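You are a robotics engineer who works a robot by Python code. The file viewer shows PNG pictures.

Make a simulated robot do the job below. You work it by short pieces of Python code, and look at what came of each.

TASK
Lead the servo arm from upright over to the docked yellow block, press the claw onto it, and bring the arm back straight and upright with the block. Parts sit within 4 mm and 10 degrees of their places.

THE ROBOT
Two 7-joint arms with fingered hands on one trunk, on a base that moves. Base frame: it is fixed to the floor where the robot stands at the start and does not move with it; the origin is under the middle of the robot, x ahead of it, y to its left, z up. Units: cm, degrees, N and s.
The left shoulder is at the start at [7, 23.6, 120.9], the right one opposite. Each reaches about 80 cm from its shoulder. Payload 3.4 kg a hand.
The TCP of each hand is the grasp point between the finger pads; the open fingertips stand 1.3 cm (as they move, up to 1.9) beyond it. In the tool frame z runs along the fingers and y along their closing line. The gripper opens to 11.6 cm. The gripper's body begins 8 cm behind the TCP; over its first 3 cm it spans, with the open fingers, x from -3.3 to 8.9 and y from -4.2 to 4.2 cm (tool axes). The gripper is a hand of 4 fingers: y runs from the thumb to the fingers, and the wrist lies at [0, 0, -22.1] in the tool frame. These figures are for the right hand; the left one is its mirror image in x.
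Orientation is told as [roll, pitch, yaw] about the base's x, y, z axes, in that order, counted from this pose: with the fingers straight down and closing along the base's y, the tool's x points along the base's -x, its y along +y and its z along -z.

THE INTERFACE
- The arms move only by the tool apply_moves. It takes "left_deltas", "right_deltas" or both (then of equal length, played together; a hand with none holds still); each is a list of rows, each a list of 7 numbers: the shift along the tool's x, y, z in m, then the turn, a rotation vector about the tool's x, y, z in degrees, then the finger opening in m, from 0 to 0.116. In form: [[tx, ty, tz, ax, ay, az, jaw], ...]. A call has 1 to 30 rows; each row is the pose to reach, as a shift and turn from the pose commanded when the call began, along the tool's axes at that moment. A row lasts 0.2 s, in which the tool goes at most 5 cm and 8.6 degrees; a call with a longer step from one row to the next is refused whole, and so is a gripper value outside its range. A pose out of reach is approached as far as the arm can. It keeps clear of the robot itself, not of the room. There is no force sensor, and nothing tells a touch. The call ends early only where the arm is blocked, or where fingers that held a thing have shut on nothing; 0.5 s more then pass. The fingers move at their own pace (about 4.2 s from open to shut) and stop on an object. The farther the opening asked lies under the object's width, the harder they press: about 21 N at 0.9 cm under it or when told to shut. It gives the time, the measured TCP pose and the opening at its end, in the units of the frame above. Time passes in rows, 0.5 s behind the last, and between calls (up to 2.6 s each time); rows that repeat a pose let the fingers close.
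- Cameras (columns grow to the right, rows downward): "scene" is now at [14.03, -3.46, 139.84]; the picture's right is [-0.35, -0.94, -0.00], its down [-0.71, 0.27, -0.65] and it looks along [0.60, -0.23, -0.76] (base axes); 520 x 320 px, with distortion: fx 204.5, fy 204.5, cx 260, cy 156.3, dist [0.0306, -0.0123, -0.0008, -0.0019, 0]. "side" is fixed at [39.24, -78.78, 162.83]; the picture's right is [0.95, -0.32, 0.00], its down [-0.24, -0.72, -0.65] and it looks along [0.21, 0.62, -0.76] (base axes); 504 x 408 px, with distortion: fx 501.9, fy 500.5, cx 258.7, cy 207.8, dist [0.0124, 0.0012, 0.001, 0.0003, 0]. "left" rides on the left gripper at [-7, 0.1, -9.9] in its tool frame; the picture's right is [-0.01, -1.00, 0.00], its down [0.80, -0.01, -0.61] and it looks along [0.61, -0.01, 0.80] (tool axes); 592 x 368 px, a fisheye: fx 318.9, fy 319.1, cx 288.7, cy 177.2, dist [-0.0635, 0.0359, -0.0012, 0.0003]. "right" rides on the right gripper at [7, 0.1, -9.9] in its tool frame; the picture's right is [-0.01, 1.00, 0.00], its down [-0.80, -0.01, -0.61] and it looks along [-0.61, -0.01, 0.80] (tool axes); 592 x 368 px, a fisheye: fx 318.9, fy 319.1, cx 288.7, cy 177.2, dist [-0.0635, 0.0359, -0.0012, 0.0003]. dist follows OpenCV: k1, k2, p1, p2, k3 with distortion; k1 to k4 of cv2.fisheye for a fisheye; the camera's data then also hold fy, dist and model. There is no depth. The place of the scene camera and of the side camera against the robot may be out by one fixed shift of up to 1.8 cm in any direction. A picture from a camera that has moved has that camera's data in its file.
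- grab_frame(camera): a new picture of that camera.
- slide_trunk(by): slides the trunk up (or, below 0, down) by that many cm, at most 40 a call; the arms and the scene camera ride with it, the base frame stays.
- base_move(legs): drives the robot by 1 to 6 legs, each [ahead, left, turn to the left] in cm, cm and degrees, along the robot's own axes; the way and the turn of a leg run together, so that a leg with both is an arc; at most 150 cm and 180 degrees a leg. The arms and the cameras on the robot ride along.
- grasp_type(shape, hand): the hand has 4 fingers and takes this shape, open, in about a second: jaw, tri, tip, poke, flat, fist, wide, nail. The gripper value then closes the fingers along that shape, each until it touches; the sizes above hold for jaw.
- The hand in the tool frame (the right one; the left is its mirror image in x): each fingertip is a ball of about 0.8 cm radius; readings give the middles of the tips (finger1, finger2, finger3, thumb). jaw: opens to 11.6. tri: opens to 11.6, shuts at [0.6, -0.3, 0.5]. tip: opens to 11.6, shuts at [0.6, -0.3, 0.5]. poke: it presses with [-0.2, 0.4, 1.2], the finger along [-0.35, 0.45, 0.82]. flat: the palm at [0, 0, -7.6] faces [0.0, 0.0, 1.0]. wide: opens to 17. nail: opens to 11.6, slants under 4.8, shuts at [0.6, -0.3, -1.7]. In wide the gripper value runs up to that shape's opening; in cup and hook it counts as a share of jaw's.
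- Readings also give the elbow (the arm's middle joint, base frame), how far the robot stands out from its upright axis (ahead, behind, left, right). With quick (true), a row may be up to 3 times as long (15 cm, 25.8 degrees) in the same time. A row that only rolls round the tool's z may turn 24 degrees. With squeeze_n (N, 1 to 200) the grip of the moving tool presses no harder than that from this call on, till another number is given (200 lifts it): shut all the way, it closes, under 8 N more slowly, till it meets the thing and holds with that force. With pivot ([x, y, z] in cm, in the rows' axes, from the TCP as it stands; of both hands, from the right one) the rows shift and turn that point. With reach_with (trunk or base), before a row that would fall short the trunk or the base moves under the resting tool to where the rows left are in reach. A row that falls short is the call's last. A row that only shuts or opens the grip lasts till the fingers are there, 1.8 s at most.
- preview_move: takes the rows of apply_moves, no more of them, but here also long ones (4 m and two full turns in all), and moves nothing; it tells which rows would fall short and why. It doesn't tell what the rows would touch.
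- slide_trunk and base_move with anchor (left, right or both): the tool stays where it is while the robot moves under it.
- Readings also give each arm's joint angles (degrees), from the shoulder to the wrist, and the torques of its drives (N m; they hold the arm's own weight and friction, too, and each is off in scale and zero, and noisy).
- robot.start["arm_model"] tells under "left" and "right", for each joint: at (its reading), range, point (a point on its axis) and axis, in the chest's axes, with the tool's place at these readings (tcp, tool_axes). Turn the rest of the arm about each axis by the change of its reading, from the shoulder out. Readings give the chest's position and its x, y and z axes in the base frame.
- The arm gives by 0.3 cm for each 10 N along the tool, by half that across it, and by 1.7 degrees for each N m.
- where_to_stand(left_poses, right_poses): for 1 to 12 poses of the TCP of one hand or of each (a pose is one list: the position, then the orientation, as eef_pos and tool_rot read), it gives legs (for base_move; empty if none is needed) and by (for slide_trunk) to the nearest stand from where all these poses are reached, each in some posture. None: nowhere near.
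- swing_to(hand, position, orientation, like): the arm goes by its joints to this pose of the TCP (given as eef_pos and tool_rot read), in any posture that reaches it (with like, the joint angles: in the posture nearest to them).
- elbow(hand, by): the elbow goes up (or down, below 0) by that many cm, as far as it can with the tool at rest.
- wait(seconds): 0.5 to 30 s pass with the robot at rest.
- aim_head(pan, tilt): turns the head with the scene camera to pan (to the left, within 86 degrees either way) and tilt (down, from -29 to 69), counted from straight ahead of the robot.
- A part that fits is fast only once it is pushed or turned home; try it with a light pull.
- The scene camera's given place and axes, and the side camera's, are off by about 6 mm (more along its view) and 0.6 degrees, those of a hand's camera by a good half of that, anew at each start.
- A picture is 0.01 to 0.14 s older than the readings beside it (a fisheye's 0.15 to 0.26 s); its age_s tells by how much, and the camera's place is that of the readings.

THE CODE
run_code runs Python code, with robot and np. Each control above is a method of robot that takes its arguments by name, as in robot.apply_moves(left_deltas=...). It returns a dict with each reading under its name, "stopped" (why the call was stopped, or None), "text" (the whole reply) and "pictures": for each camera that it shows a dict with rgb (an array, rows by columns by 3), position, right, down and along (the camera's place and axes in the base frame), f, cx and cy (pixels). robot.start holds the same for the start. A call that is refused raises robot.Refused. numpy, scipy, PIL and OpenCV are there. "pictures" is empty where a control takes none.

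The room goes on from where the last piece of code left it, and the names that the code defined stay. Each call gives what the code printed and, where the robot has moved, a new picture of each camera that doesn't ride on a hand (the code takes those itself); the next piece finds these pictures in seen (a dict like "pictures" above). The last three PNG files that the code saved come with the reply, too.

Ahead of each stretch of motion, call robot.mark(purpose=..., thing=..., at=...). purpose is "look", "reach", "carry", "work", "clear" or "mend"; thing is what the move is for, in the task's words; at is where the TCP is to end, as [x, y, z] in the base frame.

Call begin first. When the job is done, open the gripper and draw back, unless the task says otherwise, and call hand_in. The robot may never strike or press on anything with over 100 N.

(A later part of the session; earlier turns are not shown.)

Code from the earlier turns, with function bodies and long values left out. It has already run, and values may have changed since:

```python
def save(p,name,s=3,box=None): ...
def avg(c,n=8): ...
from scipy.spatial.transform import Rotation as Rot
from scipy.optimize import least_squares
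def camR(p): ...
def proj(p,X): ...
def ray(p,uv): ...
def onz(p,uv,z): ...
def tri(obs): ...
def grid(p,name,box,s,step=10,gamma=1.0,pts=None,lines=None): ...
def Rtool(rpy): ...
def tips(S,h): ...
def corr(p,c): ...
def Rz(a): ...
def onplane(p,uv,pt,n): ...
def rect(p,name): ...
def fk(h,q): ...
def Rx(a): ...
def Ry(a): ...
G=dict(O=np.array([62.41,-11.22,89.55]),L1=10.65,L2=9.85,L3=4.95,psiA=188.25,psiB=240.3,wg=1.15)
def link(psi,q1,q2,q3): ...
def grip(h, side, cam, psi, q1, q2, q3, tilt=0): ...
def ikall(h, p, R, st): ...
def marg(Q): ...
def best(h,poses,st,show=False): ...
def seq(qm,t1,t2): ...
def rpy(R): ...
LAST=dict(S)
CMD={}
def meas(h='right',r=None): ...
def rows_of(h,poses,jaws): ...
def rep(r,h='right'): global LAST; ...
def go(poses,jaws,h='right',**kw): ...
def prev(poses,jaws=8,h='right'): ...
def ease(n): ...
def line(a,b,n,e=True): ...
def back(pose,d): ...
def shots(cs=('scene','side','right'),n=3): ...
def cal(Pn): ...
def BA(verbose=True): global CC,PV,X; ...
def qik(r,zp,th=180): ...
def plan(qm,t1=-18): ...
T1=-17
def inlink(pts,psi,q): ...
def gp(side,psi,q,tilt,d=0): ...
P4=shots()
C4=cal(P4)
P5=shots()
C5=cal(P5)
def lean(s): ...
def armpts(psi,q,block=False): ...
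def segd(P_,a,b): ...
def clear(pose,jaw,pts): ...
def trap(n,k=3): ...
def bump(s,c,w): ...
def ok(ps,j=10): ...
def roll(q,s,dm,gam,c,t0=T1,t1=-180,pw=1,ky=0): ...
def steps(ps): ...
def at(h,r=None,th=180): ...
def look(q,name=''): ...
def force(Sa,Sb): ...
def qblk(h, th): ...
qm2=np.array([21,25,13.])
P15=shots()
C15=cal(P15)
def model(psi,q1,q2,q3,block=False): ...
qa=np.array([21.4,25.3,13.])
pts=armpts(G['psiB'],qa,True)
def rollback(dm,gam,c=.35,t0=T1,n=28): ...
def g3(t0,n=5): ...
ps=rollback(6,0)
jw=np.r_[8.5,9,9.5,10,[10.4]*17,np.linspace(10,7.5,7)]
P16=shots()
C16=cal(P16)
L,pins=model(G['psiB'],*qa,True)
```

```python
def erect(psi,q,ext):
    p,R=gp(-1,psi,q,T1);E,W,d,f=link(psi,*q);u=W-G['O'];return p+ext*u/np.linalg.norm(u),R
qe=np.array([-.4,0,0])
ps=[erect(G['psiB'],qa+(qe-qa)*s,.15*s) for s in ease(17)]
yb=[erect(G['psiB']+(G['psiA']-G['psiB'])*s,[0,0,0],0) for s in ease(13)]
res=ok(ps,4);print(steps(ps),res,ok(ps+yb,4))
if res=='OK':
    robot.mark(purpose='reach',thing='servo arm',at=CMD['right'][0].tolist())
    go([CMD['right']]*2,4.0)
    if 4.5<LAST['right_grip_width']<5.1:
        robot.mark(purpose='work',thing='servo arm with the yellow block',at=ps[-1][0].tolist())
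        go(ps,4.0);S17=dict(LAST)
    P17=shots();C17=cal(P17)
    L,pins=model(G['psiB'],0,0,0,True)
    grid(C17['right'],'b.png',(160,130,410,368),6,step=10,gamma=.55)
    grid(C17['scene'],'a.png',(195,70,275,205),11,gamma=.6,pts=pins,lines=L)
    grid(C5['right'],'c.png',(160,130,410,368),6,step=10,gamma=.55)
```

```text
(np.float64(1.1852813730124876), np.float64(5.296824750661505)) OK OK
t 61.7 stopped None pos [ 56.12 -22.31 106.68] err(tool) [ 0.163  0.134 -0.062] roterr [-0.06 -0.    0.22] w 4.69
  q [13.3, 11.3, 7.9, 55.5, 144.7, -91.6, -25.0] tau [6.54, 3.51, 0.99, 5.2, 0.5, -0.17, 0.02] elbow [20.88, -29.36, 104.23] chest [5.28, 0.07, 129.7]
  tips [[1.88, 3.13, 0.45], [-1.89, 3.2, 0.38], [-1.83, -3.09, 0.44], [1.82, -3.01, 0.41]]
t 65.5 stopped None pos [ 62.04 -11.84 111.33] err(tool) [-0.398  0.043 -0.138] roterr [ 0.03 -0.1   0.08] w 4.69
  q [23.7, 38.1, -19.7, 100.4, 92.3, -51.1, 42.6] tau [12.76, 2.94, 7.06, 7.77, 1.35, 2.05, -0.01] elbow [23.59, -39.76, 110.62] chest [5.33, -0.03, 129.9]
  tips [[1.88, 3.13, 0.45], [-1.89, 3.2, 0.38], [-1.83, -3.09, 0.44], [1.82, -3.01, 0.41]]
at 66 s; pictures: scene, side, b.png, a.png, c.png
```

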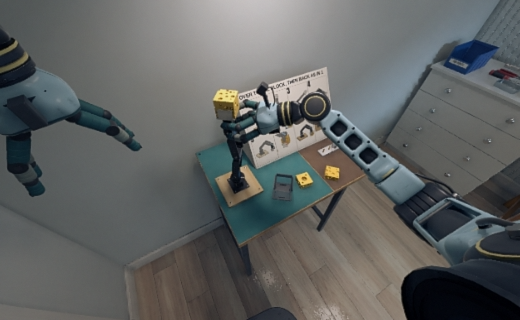

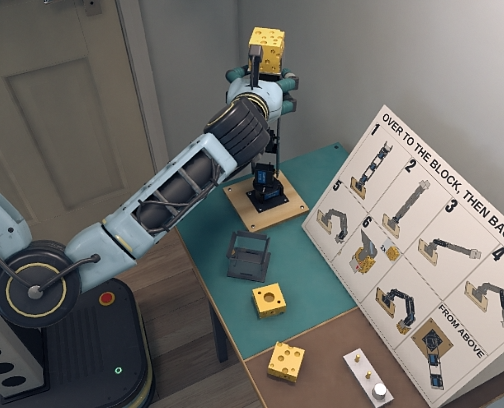

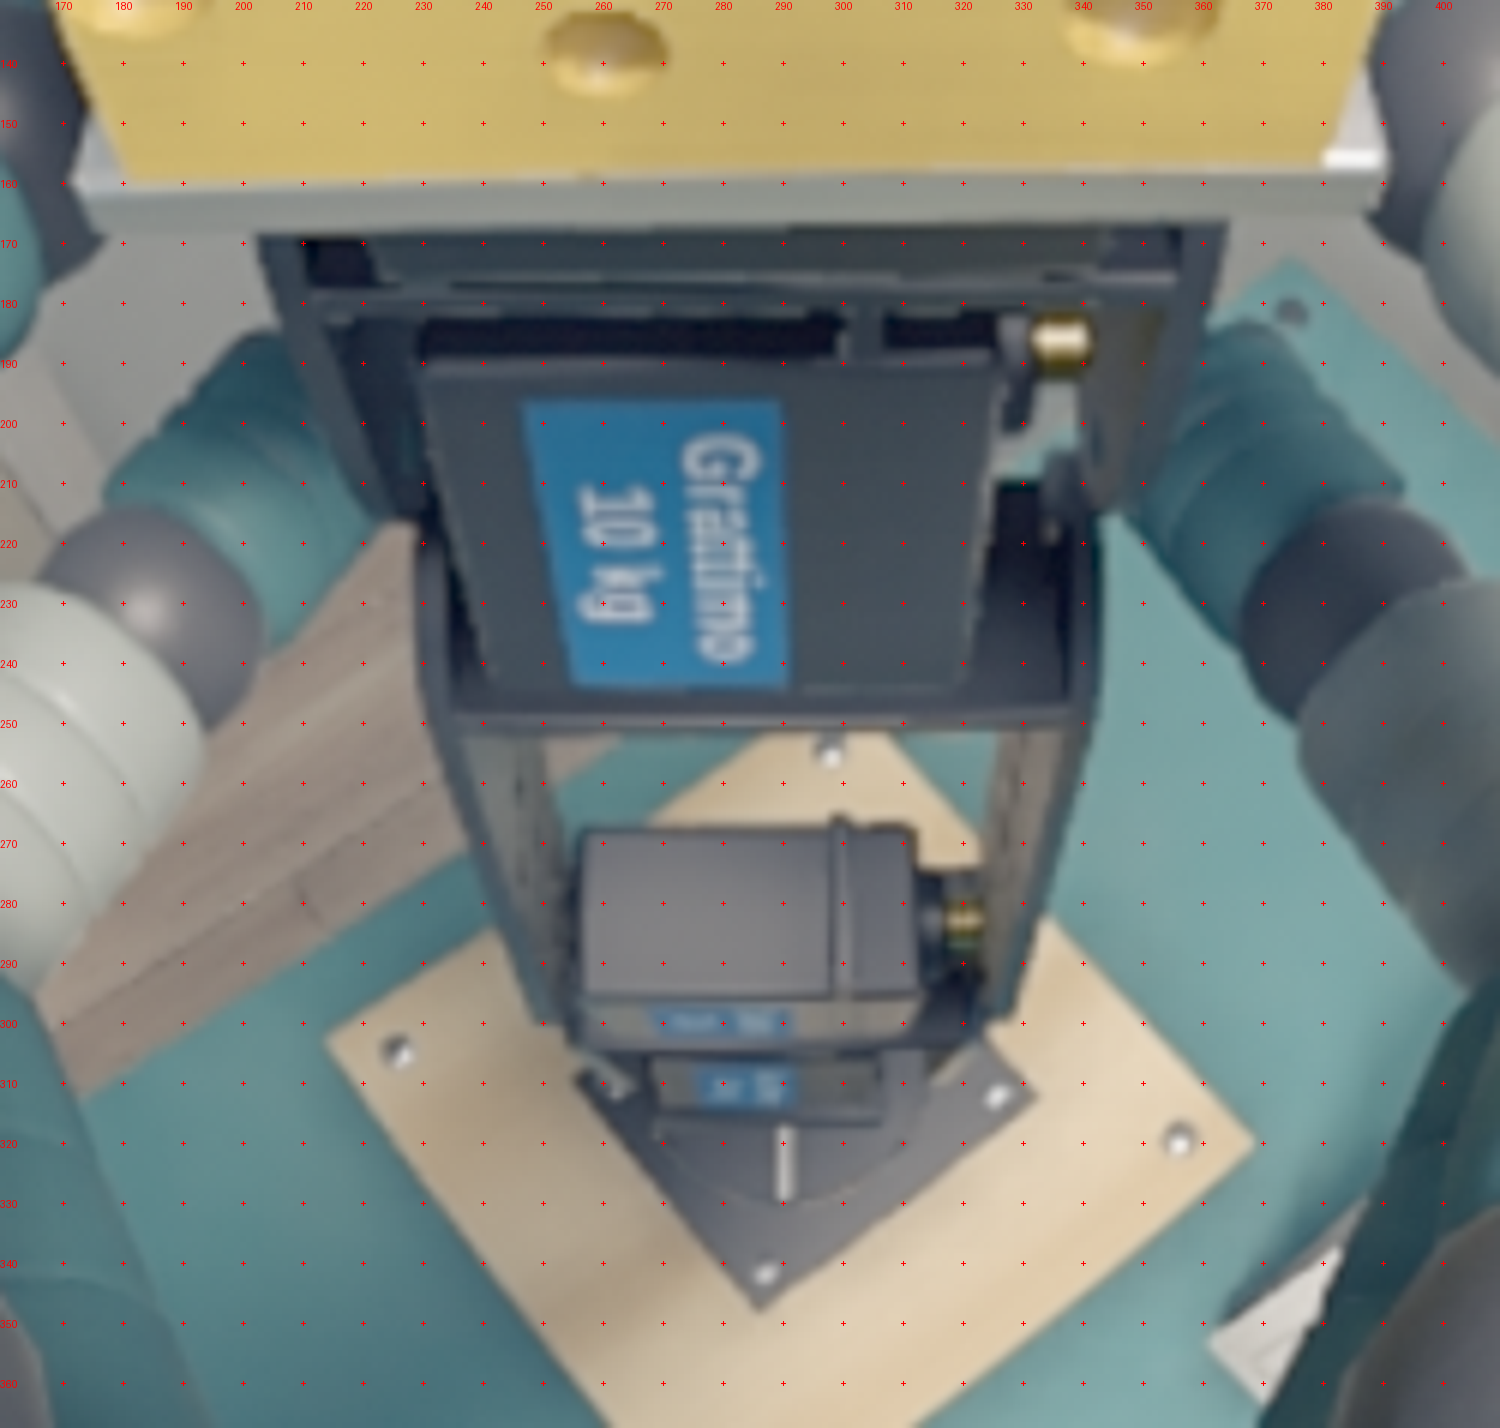

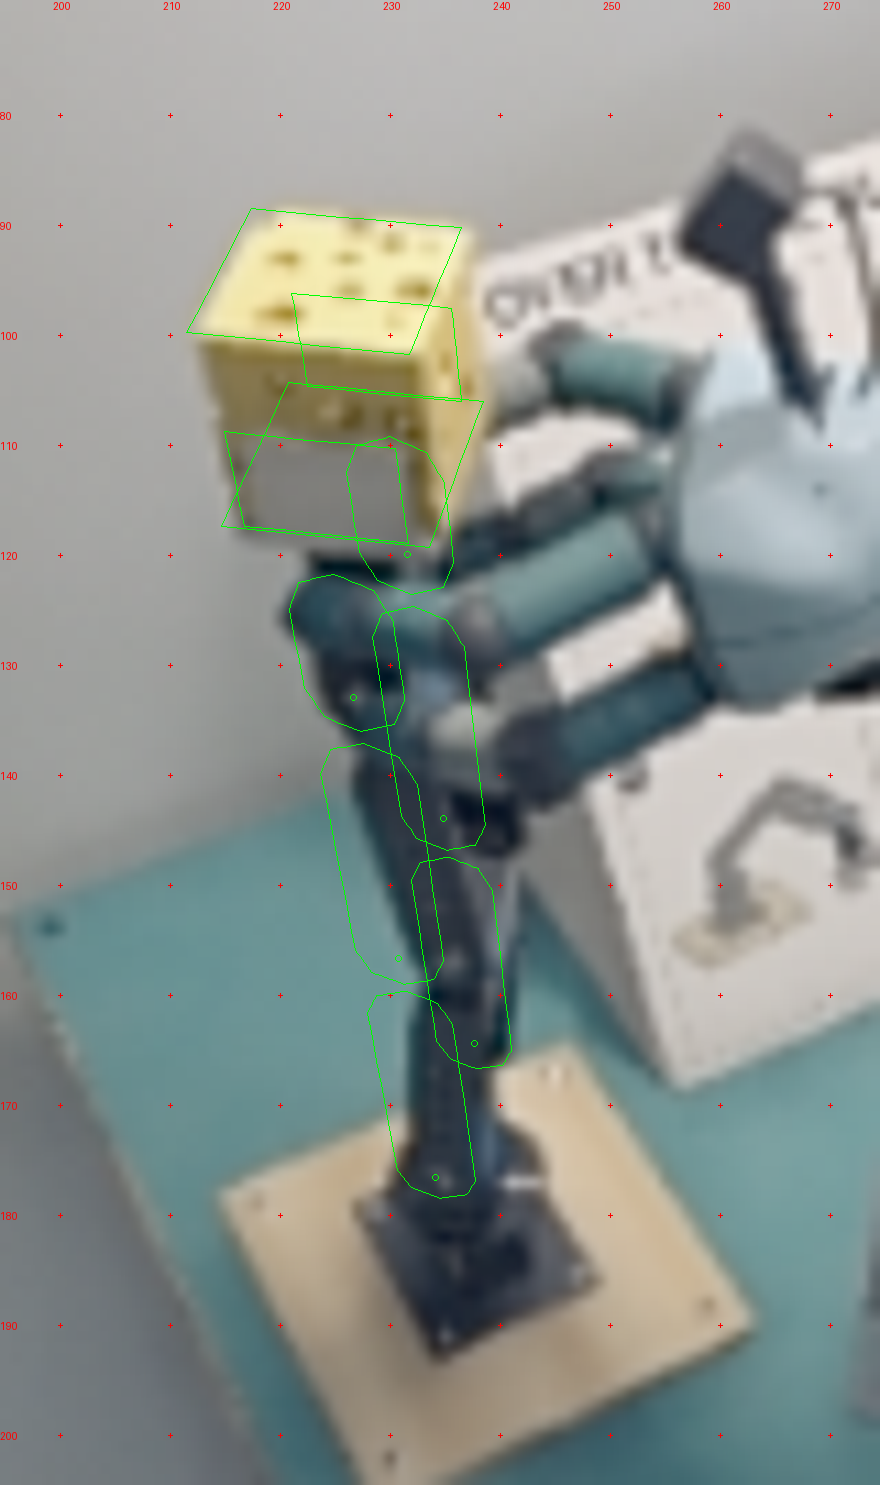

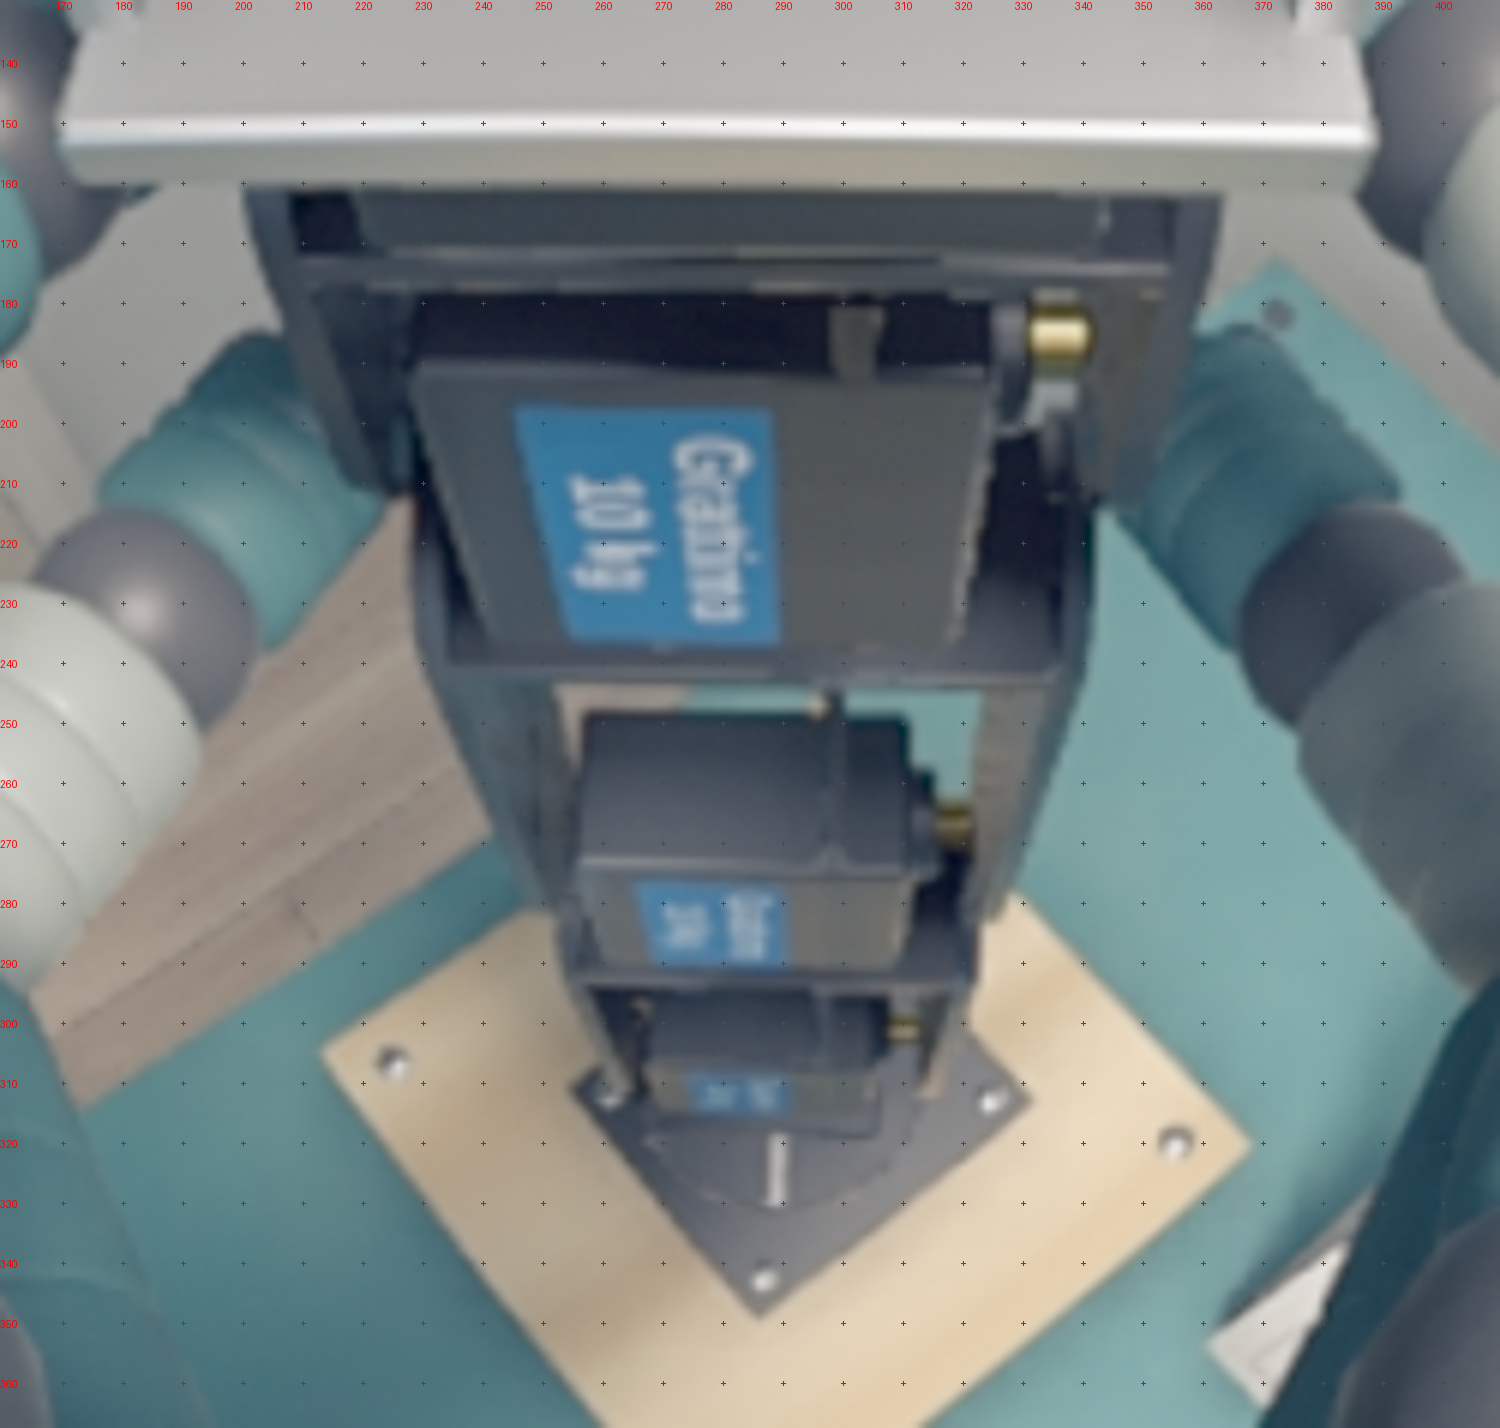

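```python
def fitq(p,o,q0,psi):
    # o: pixels of shafts, palm front corners and fixed screws in one hand picture
    def f(x):
        c=corr(p,CC['right']+x[:6]);E,W,d,f_=link(x[9],*x[6:9]);a=np.cross(d,f_)
        pt=dict(X);pt.update(wr=W+2.05*a,el=E+2.05*a,sh=G['O']+2.05*a,pr=W+G['L3']*d+2.4*f_+2.75*a,pl=W+G['L3']*d+2.4*f_-2.75*a)
        return np.r_[x[:6]/[.12,.12,.12,.2,.2,.2],np.concatenate([(proj(c,pt[k])[0]-uv)/([1.5,.5] if k in('wr','el','sh') else .7) for k,uv in o.items()])]
    s=least_squares(f,np.r_[np.zeros(6),q0,psi]);print('q',s.x[6:].round(2),'cam',s.x[:6].round(2),'cost',round(s.cost,1));return s.x[6:]
r5=fitq(P5['right'],dict(wr=(336,185),el=(318.5,266.8),sh=(310,301),pl=(169,152.3),pr=(389.5,153),ws_mp=(225,306.8),ws_pm=(355.3,319.8),bs_mm=(286.7,342.5),bs_pm=(324.8,312.5),dot=(372.5,182)),[0,0,0],240)
r17=fitq(P17['right'],dict(wr=(336.3,187),el=(320,283.3),pl=(171,160.3),pr=(391,157.3),ws_mp=(226,305),ws_pm=(356,319.3),bs_mm=(287.2,341.6),bs_pm=(325.8,311.8),dot=(374.5,181.2)),[7,-15,8],240)
q17=r17[:3]-r5[:3];print(q17)
```

```text
q [  0.54  -0.98   0.52 238.66] cam [-0.11 -0.09 -0.05  0.09 -0.3  -0.16] cost 6.6
q [  7.43 -15.07   7.57 240.35] cam [-0.13 -0.08  0.04 -0.18 -0.03 -0.08] cost 3.1
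[  6.889 -14.092   7.05 ]
at 66 s; pictures: none, as the robot has not moved
```

```python
def jpath(psi0_,qa_,psi1_,qb_,n,e1=0.):
    a=erect(psi0_,qa_,0);dp=CMD['right'][0]-a[0];dr=Rot.from_matrix(CMD['right'][1]@a[1].T).as_rotvec();out=[]
    for s in ease(n):
        p,R=erect(psi0_+(psi1_-psi0_)*s,np.array(qa_)+(np.array(qb_)-qa_)*s,e1*s);out.append((p+dp*(1-s),Rot.from_rotvec(dr*(1-s)).as_matrix()@R))
    return out
def look2(psi):
    Pn=shots();Cn=cal(Pn);L,pins=model(psi,0,0,0,True)
    grid(Cn['right'],'b.png',(160,130,410,368),6,step=10,gamma=.55)
    grid(Cn['scene'],'a.png',(195,70,285,205),11,gamma=.6,pts=pins);return Pn
ps=jpath(G['psiB'],[7.2,-14.7,7.6],G['psiB'],[7.2,.6,10],7,.05)
robot.mark(purpose='mend',thing='servo arm',at=ps[-1][0].tolist())
go(ps,4.0);S18=dict(LAST);P18=look2(G['psiB'])
```

```text
t 67.5 stopped None pos [ 60.66 -14.39 111.17] err(tool) [-0.01   0.119  0.073] roterr [ 0.22 -0.11  0.13] w 4.67
  q [10.6, 29.0, -6.1, 95.9, 111.7, -52.6, 15.3] tau [7.2, 5.33, 4.11, 5.16, 0.69, 0.22, 0.0] elbow [19.32, -36.68, 106.71] chest [5.37, 0.04, 129.79]
  tips [[1.96, 3.2, 0.46], [-1.89, 3.2, 0.38], [-1.83, -3.09, 0.44], [1.82, -3.01, 0.41]]
at 68 s; pictures: scene, side, b.png, a.png
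```

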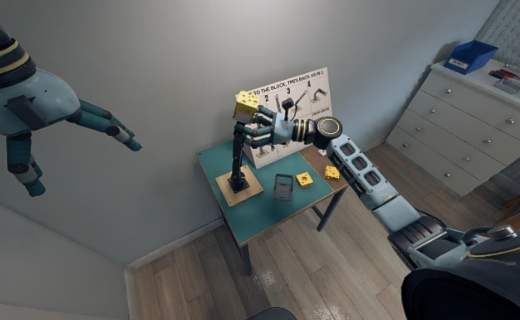

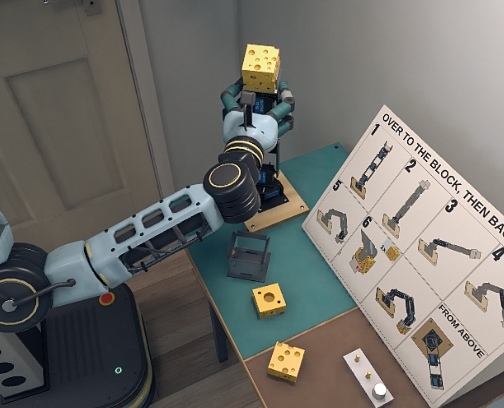

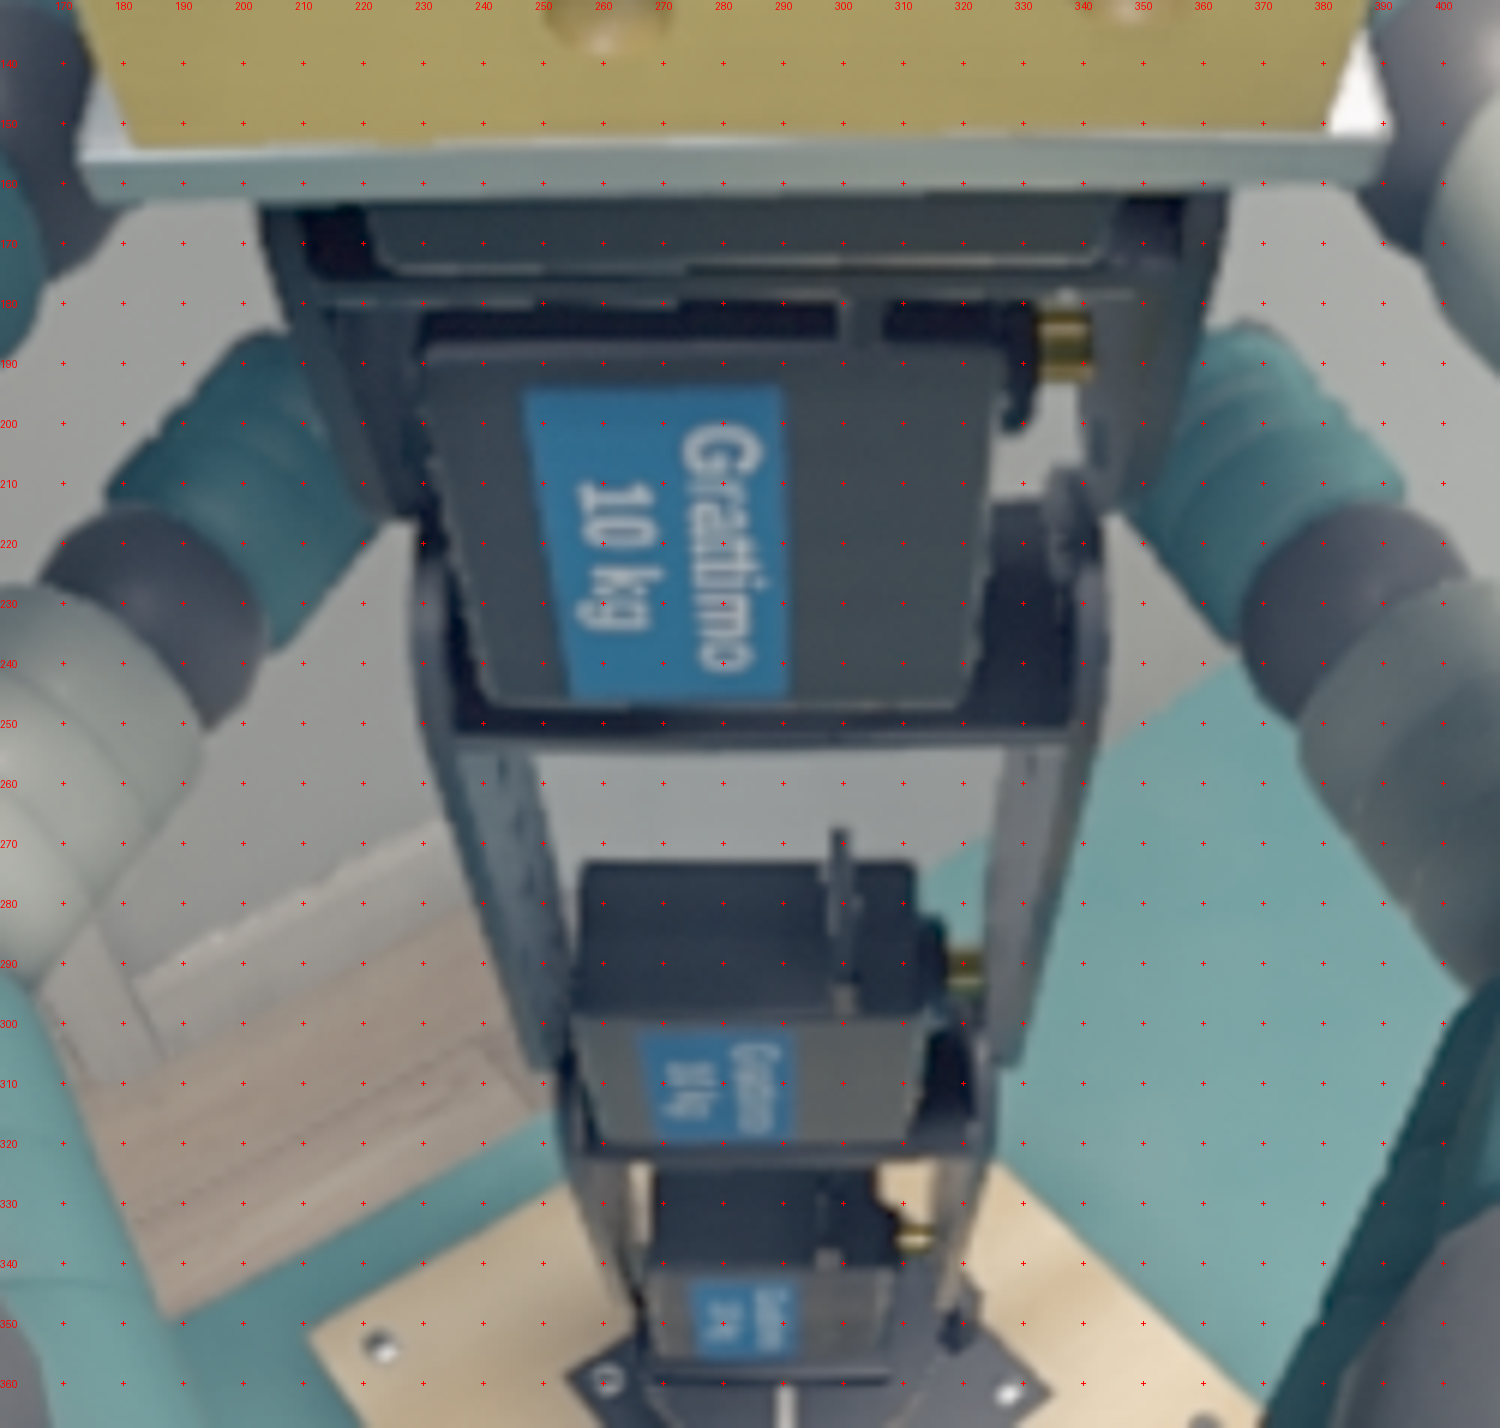

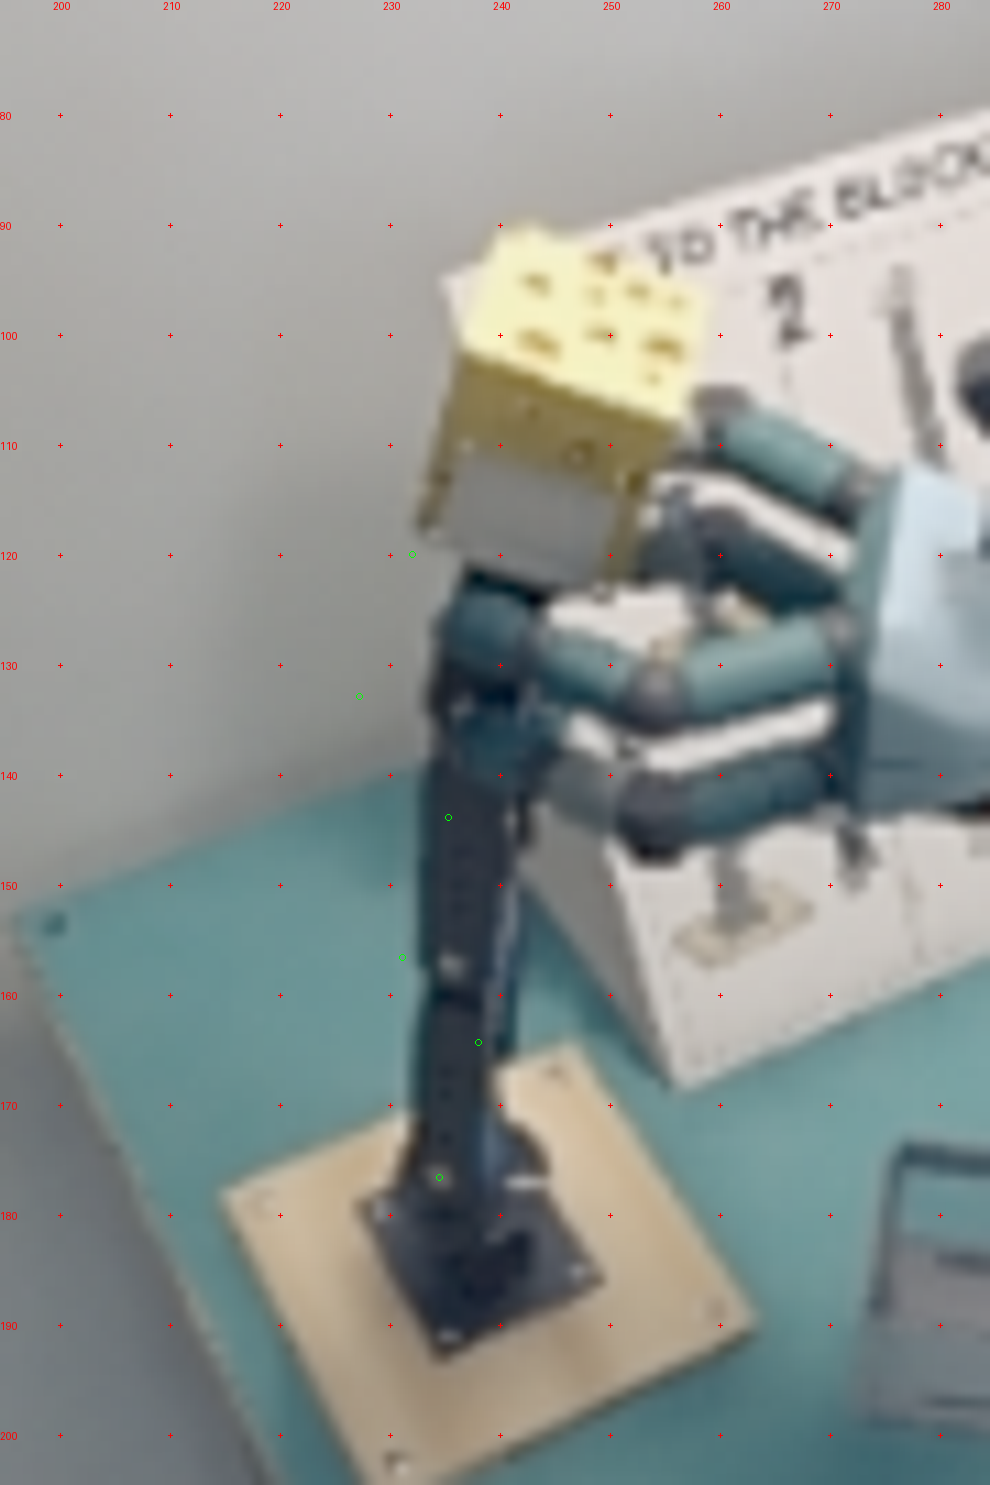

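```python
r18=fitq(P18['right'],dict(wr=(336.7,187),el=(320.3,290.8),sh=(311.7,335.7),pl=(172,155.3),pr=(392,152.3),ws_mp=(222.8,353.8),bs_pm=(327.7,361.3),bs_mp=(260.5,359.3)),[7,0,10],240)
print(r18-r5)
def fitscene(p,o,psi,q0):
    def f(x):
        c=corr(p,CC['scene']+np.r_[x[:3],0,0,0]);E,W,d,f_=link(psi,*x[3:6]);a=np.cross(d,f_);pt=dict(X);pt.update(el=E-2.7*a,sh=G['O']-2.7*a,wr=W-2.7*a,tb=W+9.8*d-2.4*f_-2.4*a,tf=W+9.8*d+2.4*f_-2.4*a)
        return np.r_[x[:3]/.15,np.concatenate([(proj(c,pt[k])[0]-uv)/.4 for k,uv in o.items()]),(x[3:]-q0)/20]
    s=least_squares(f,np.r_[np.zeros(3),q0]);print(s.x.round(2),s.cost)
for q in [r18[:3],r18[:3]-r5[:3]]:
    c=cal(P18)['scene'];E,W,d,f=link(240.1,*q);a=np.cross(d,f);print(q,proj(c,[G['O']-2.7*a,E-2.7*a,W+9.8*d-2.4*f-2.4*a,W+9.8*d+2.4*f-2.4*a]).round(1).tolist())
L,pins=model(G['psiB'],*r18[:3],True)
grid(cal(P18)['side'],'c.png',(215,30,315,130),10,gamma=.7,lines=L)
grid(C4['right'],'b.png',(160,130,410,368),6,step=10,gamma=.55)
```

```text
q [  7.93  -0.5    9.57 240.33] cam [ 0.09 -0.1   0.07 -0.16 -0.03 -0.05] cost 2.4
[7.381 0.479 9.052 1.678]
[ 7.926 -0.504  9.57 ] [[234.5, 176.5], [235.9, 157.3], [236.2, 101.7], [256.0, 108.7]]
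[7.381 0.479 9.052] [[234.5, 176.5], [235.5, 157.3], [236.0, 101.7], [255.8, 108.6]]
at 68 s; pictures: c.png, b.png
```

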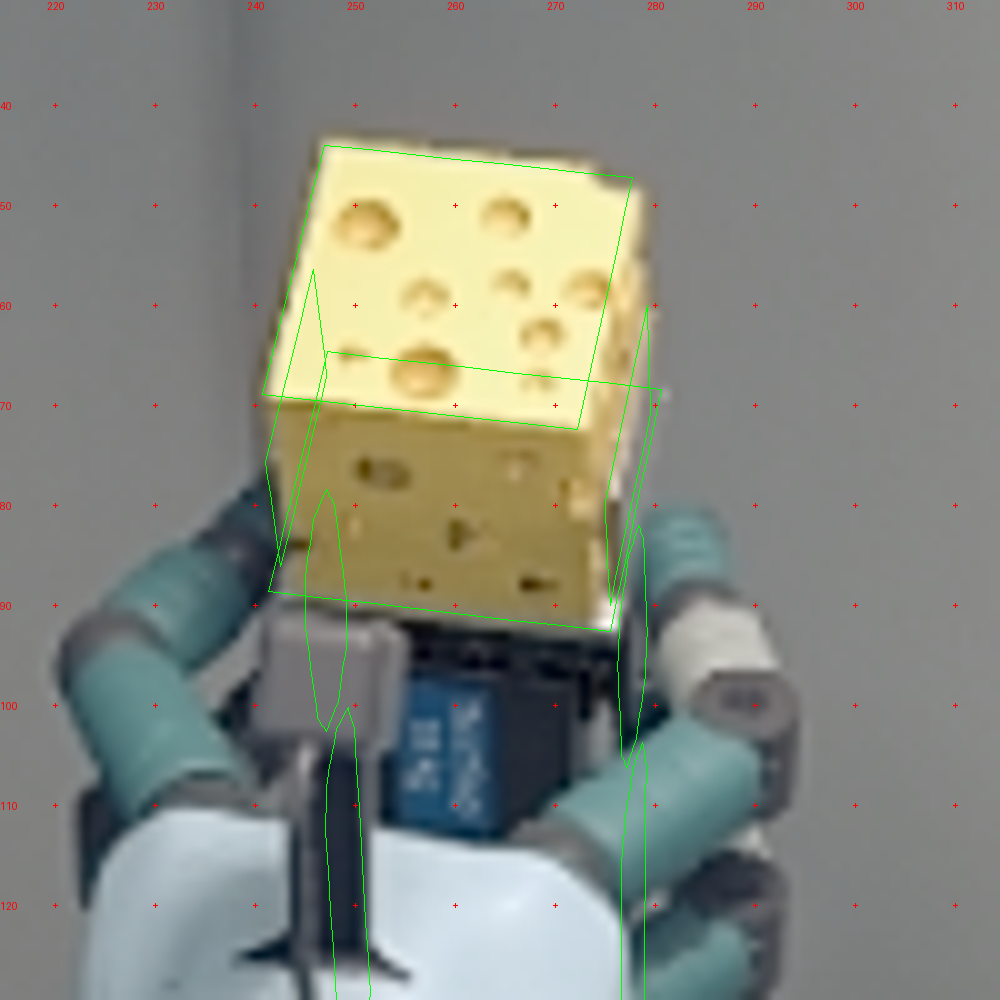

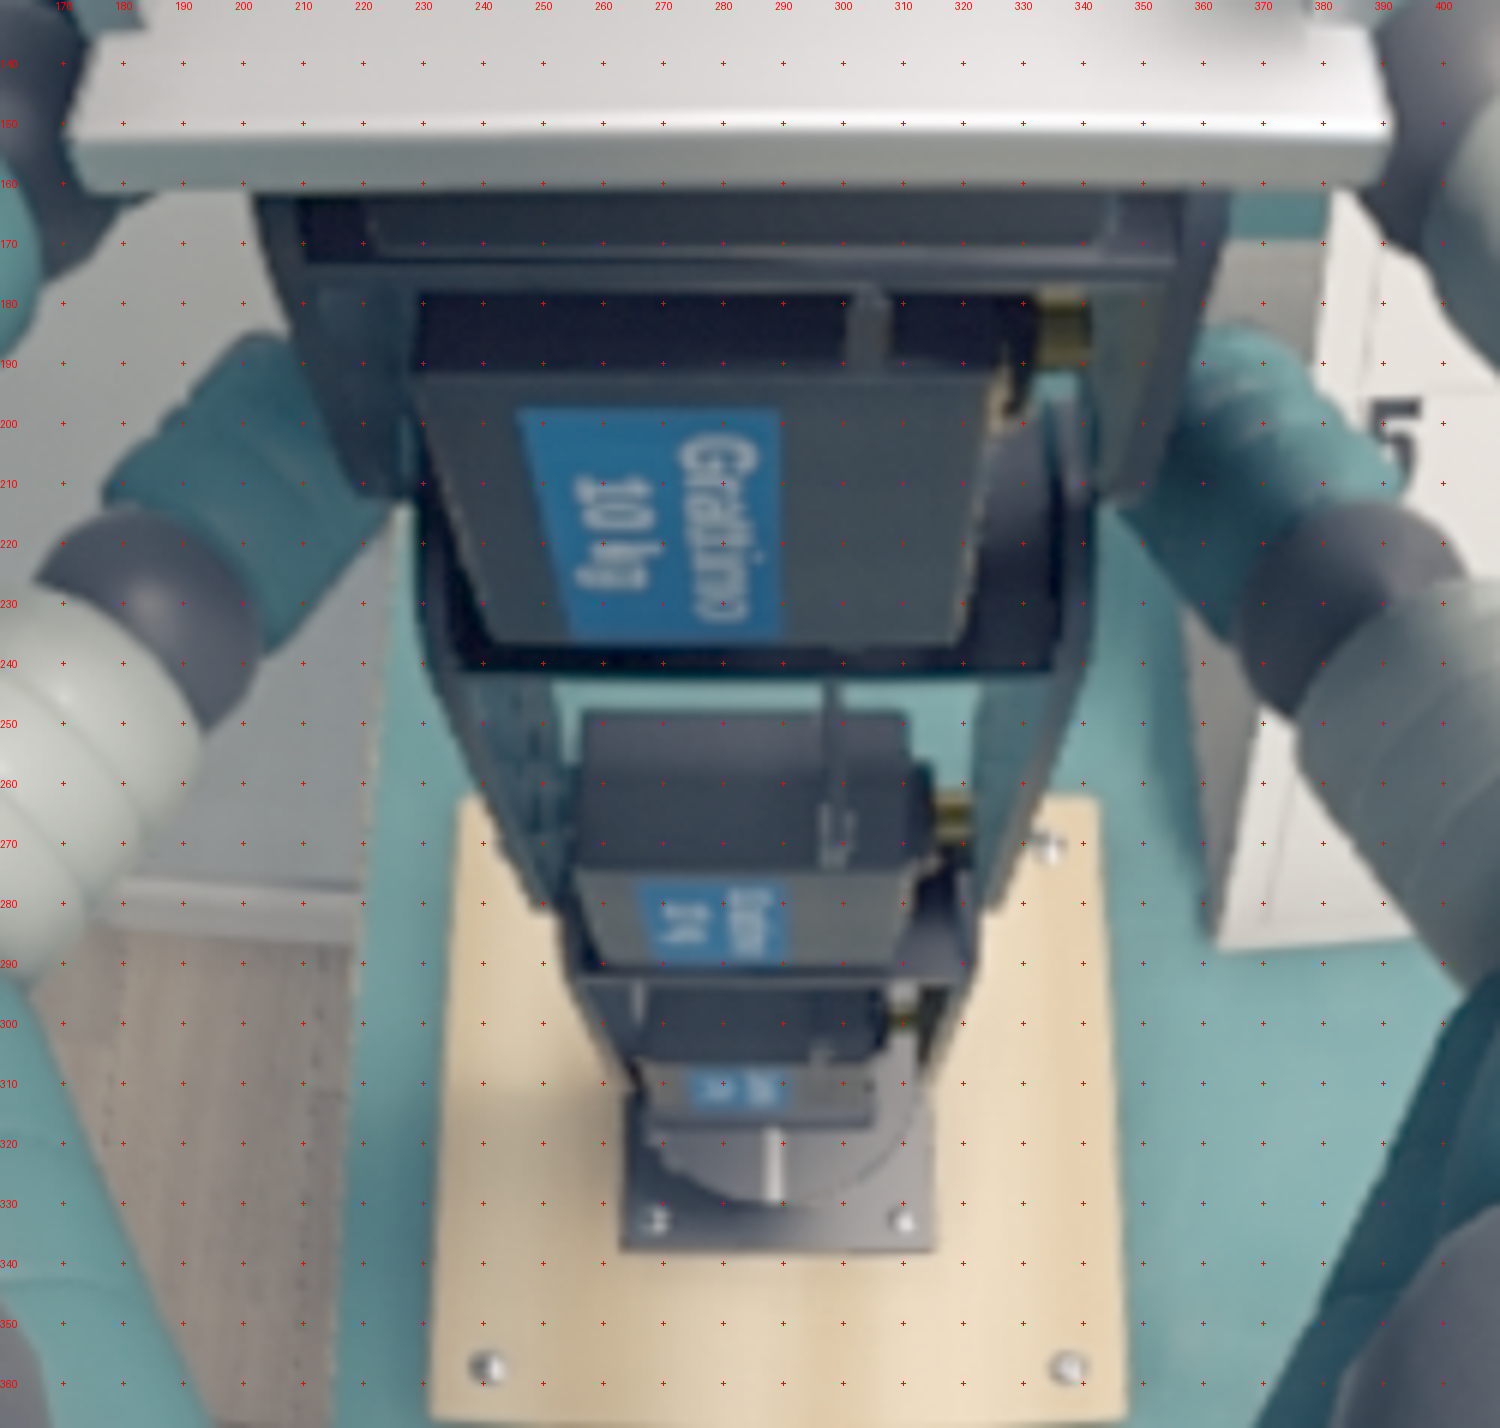

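```python
ps=jpath(G['psiB'],[7.2,.6,10],G['psiB'],[-.8,.6,11.5],6,.05)
robot.mark(purpose='work',thing='servo arm',at=ps[-1][0].tolist())
go(ps,4.0);S19=dict(LAST);P19=look2(G['psiB'])
r4=fitq(P4['right'],dict(wr=(336.7,184.2),el=(318.3,265.7),sh=(310,299.5),pl=(170.3,152.3),pr=(392,151.3),ws_mp=(240.7,357.3),ws_mm=(337.5,357.3),ws_pm=(334,270.3),bs_mm=(310,332.8),bs_mp=(269,332.8)),[0,0,0],188)
```

```text
t 69.1 stopped None pos [ 62.06 -12.14 111.48] err(tool) [ 0.009  0.21  -0.268] roterr [0.12 0.   0.01] w 4.67
  q [16.7, 31.6, -12.9, 96.8, 103.3, -49.3, 25.7] tau [8.98, 3.2, 3.37, 6.22, 0.69, 0.96, 0.0] elbow [21.31, -37.27, 108.02] chest [5.29, -0.1, 129.83]
  tips [[1.96, 3.2, 0.46], [-1.89, 3.2, 0.38], [-1.83, -3.09, 0.44], [1.82, -3.01, 0.41]]
q [  0.42  -0.86   0.15 188.09] cam [-0.1  -0.03 -0.02  0.03 -0.05  0.08] cost 2.3
at 69 s; pictures: scene, side, b.png, a.png
```

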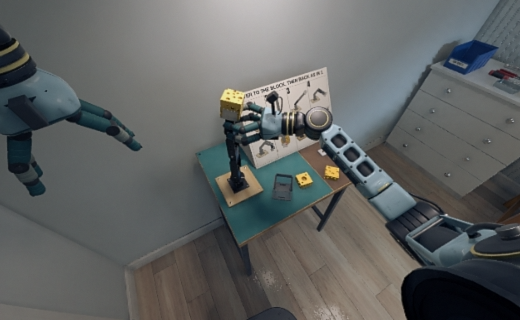

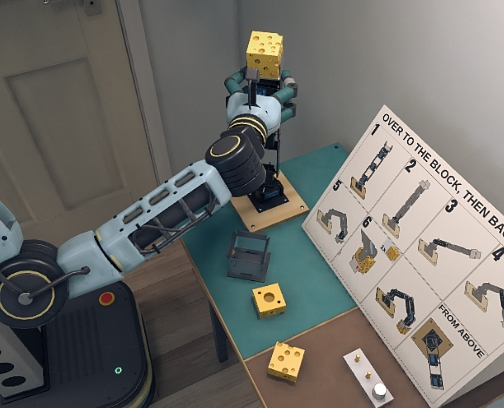

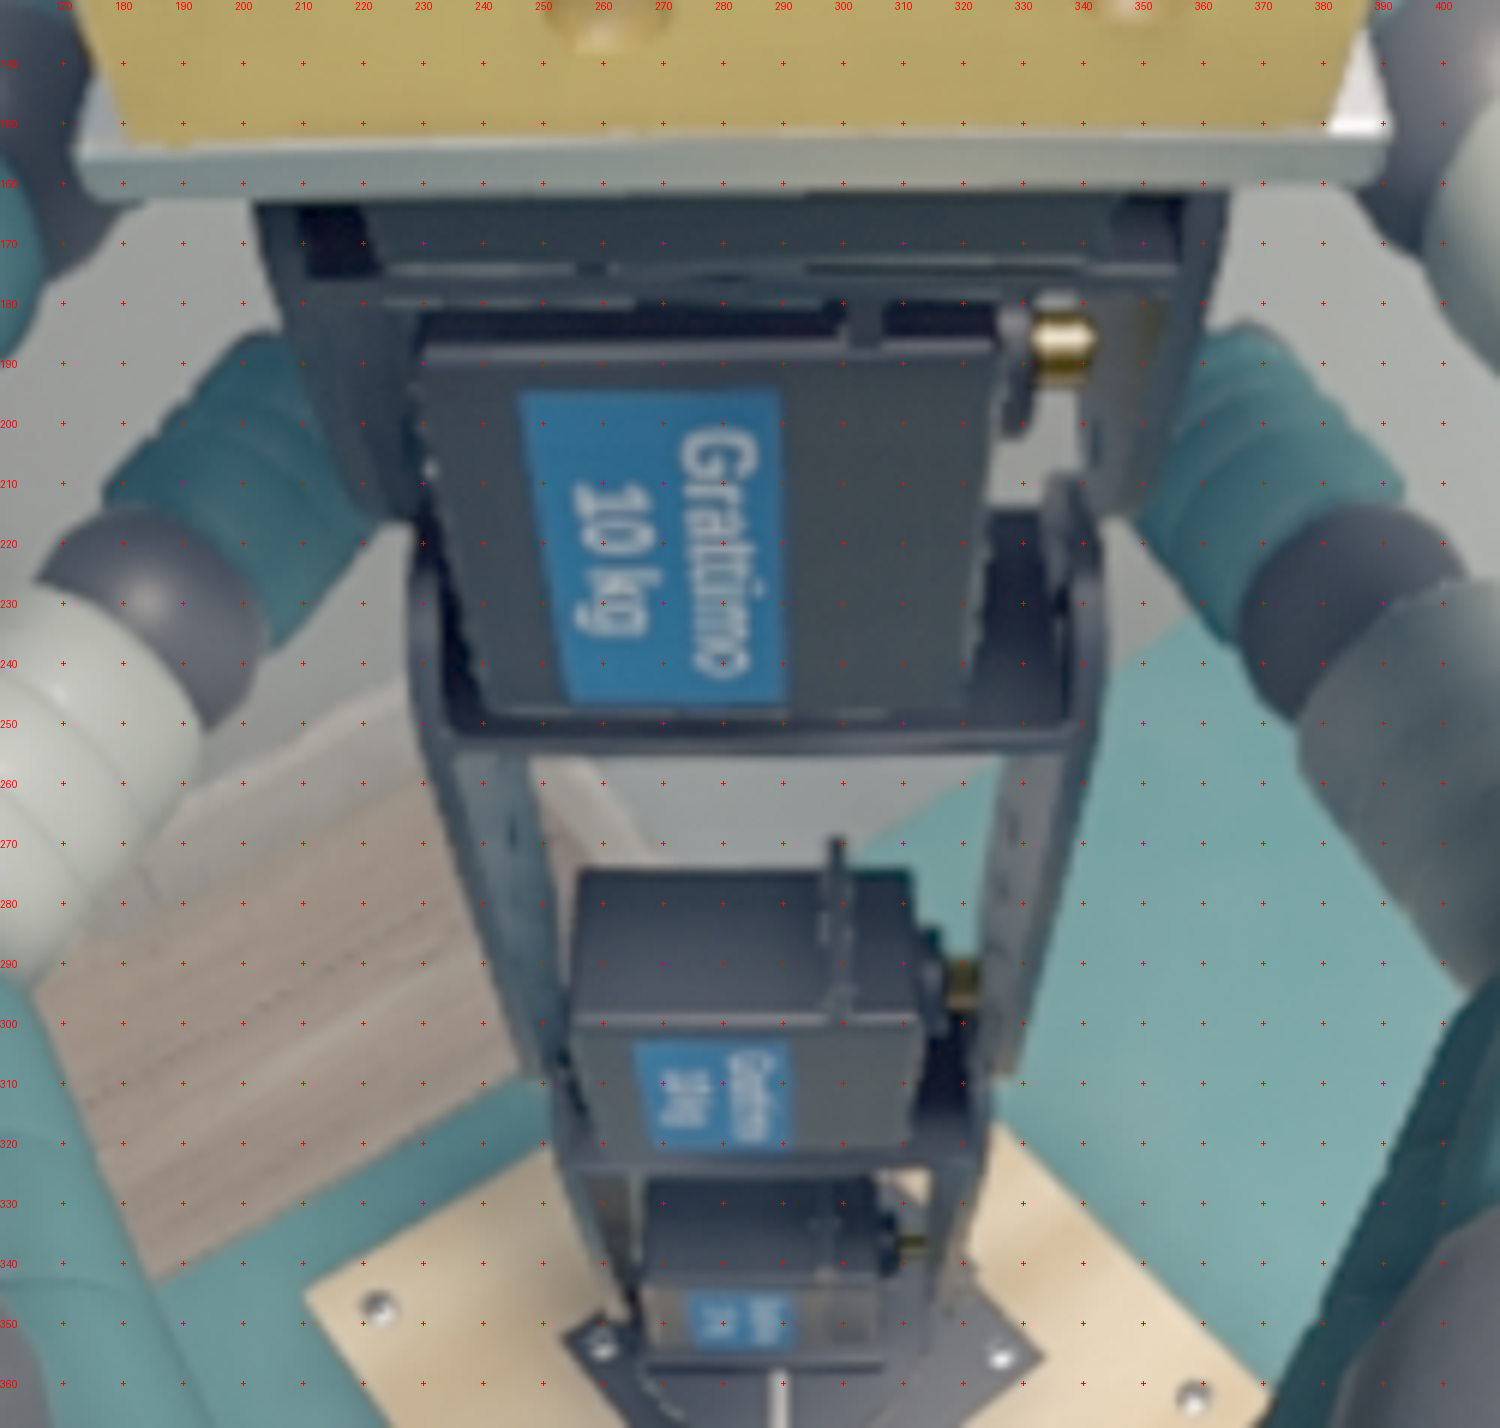

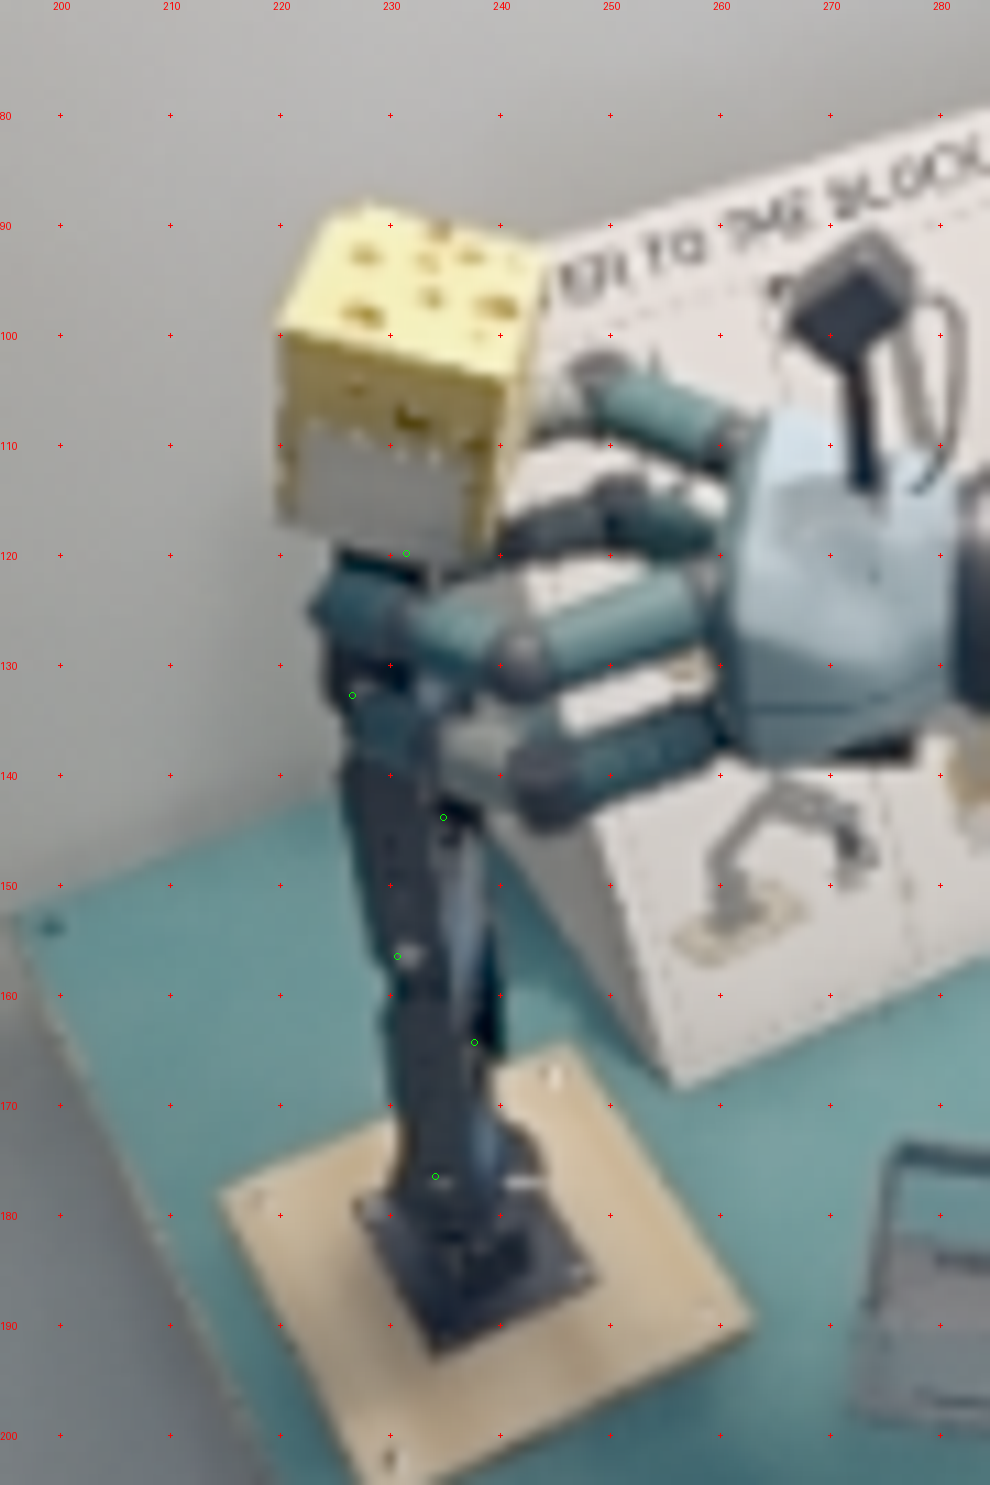

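```python
r19=fitq(P19['right'],dict(wr=(336.7,187.7),el=(320,293),sh=(311.3,336.8),pl=(171.7,155),pr=(392,152),ws_mp=(222.7,347.5),ws_pm=(358.3,362.3),bs_pm=(326.5,355.3),bs_mp=(259.7,353)),[0,0,10],240)
ref=(r4[:3]+r5[:3])/2;print(r19[:3]-ref,r18[:3]-ref)
```

```text
q [  1.7   -1.53   9.92 240.57] cam [ 0.02 -0.06  0.11 -0.15 -0.05  0.07] cost 3.1
[ 1.214 -0.604  9.582] [7.444 0.418 9.234]
at 69 s; pictures: none, as the robot has not moved
```

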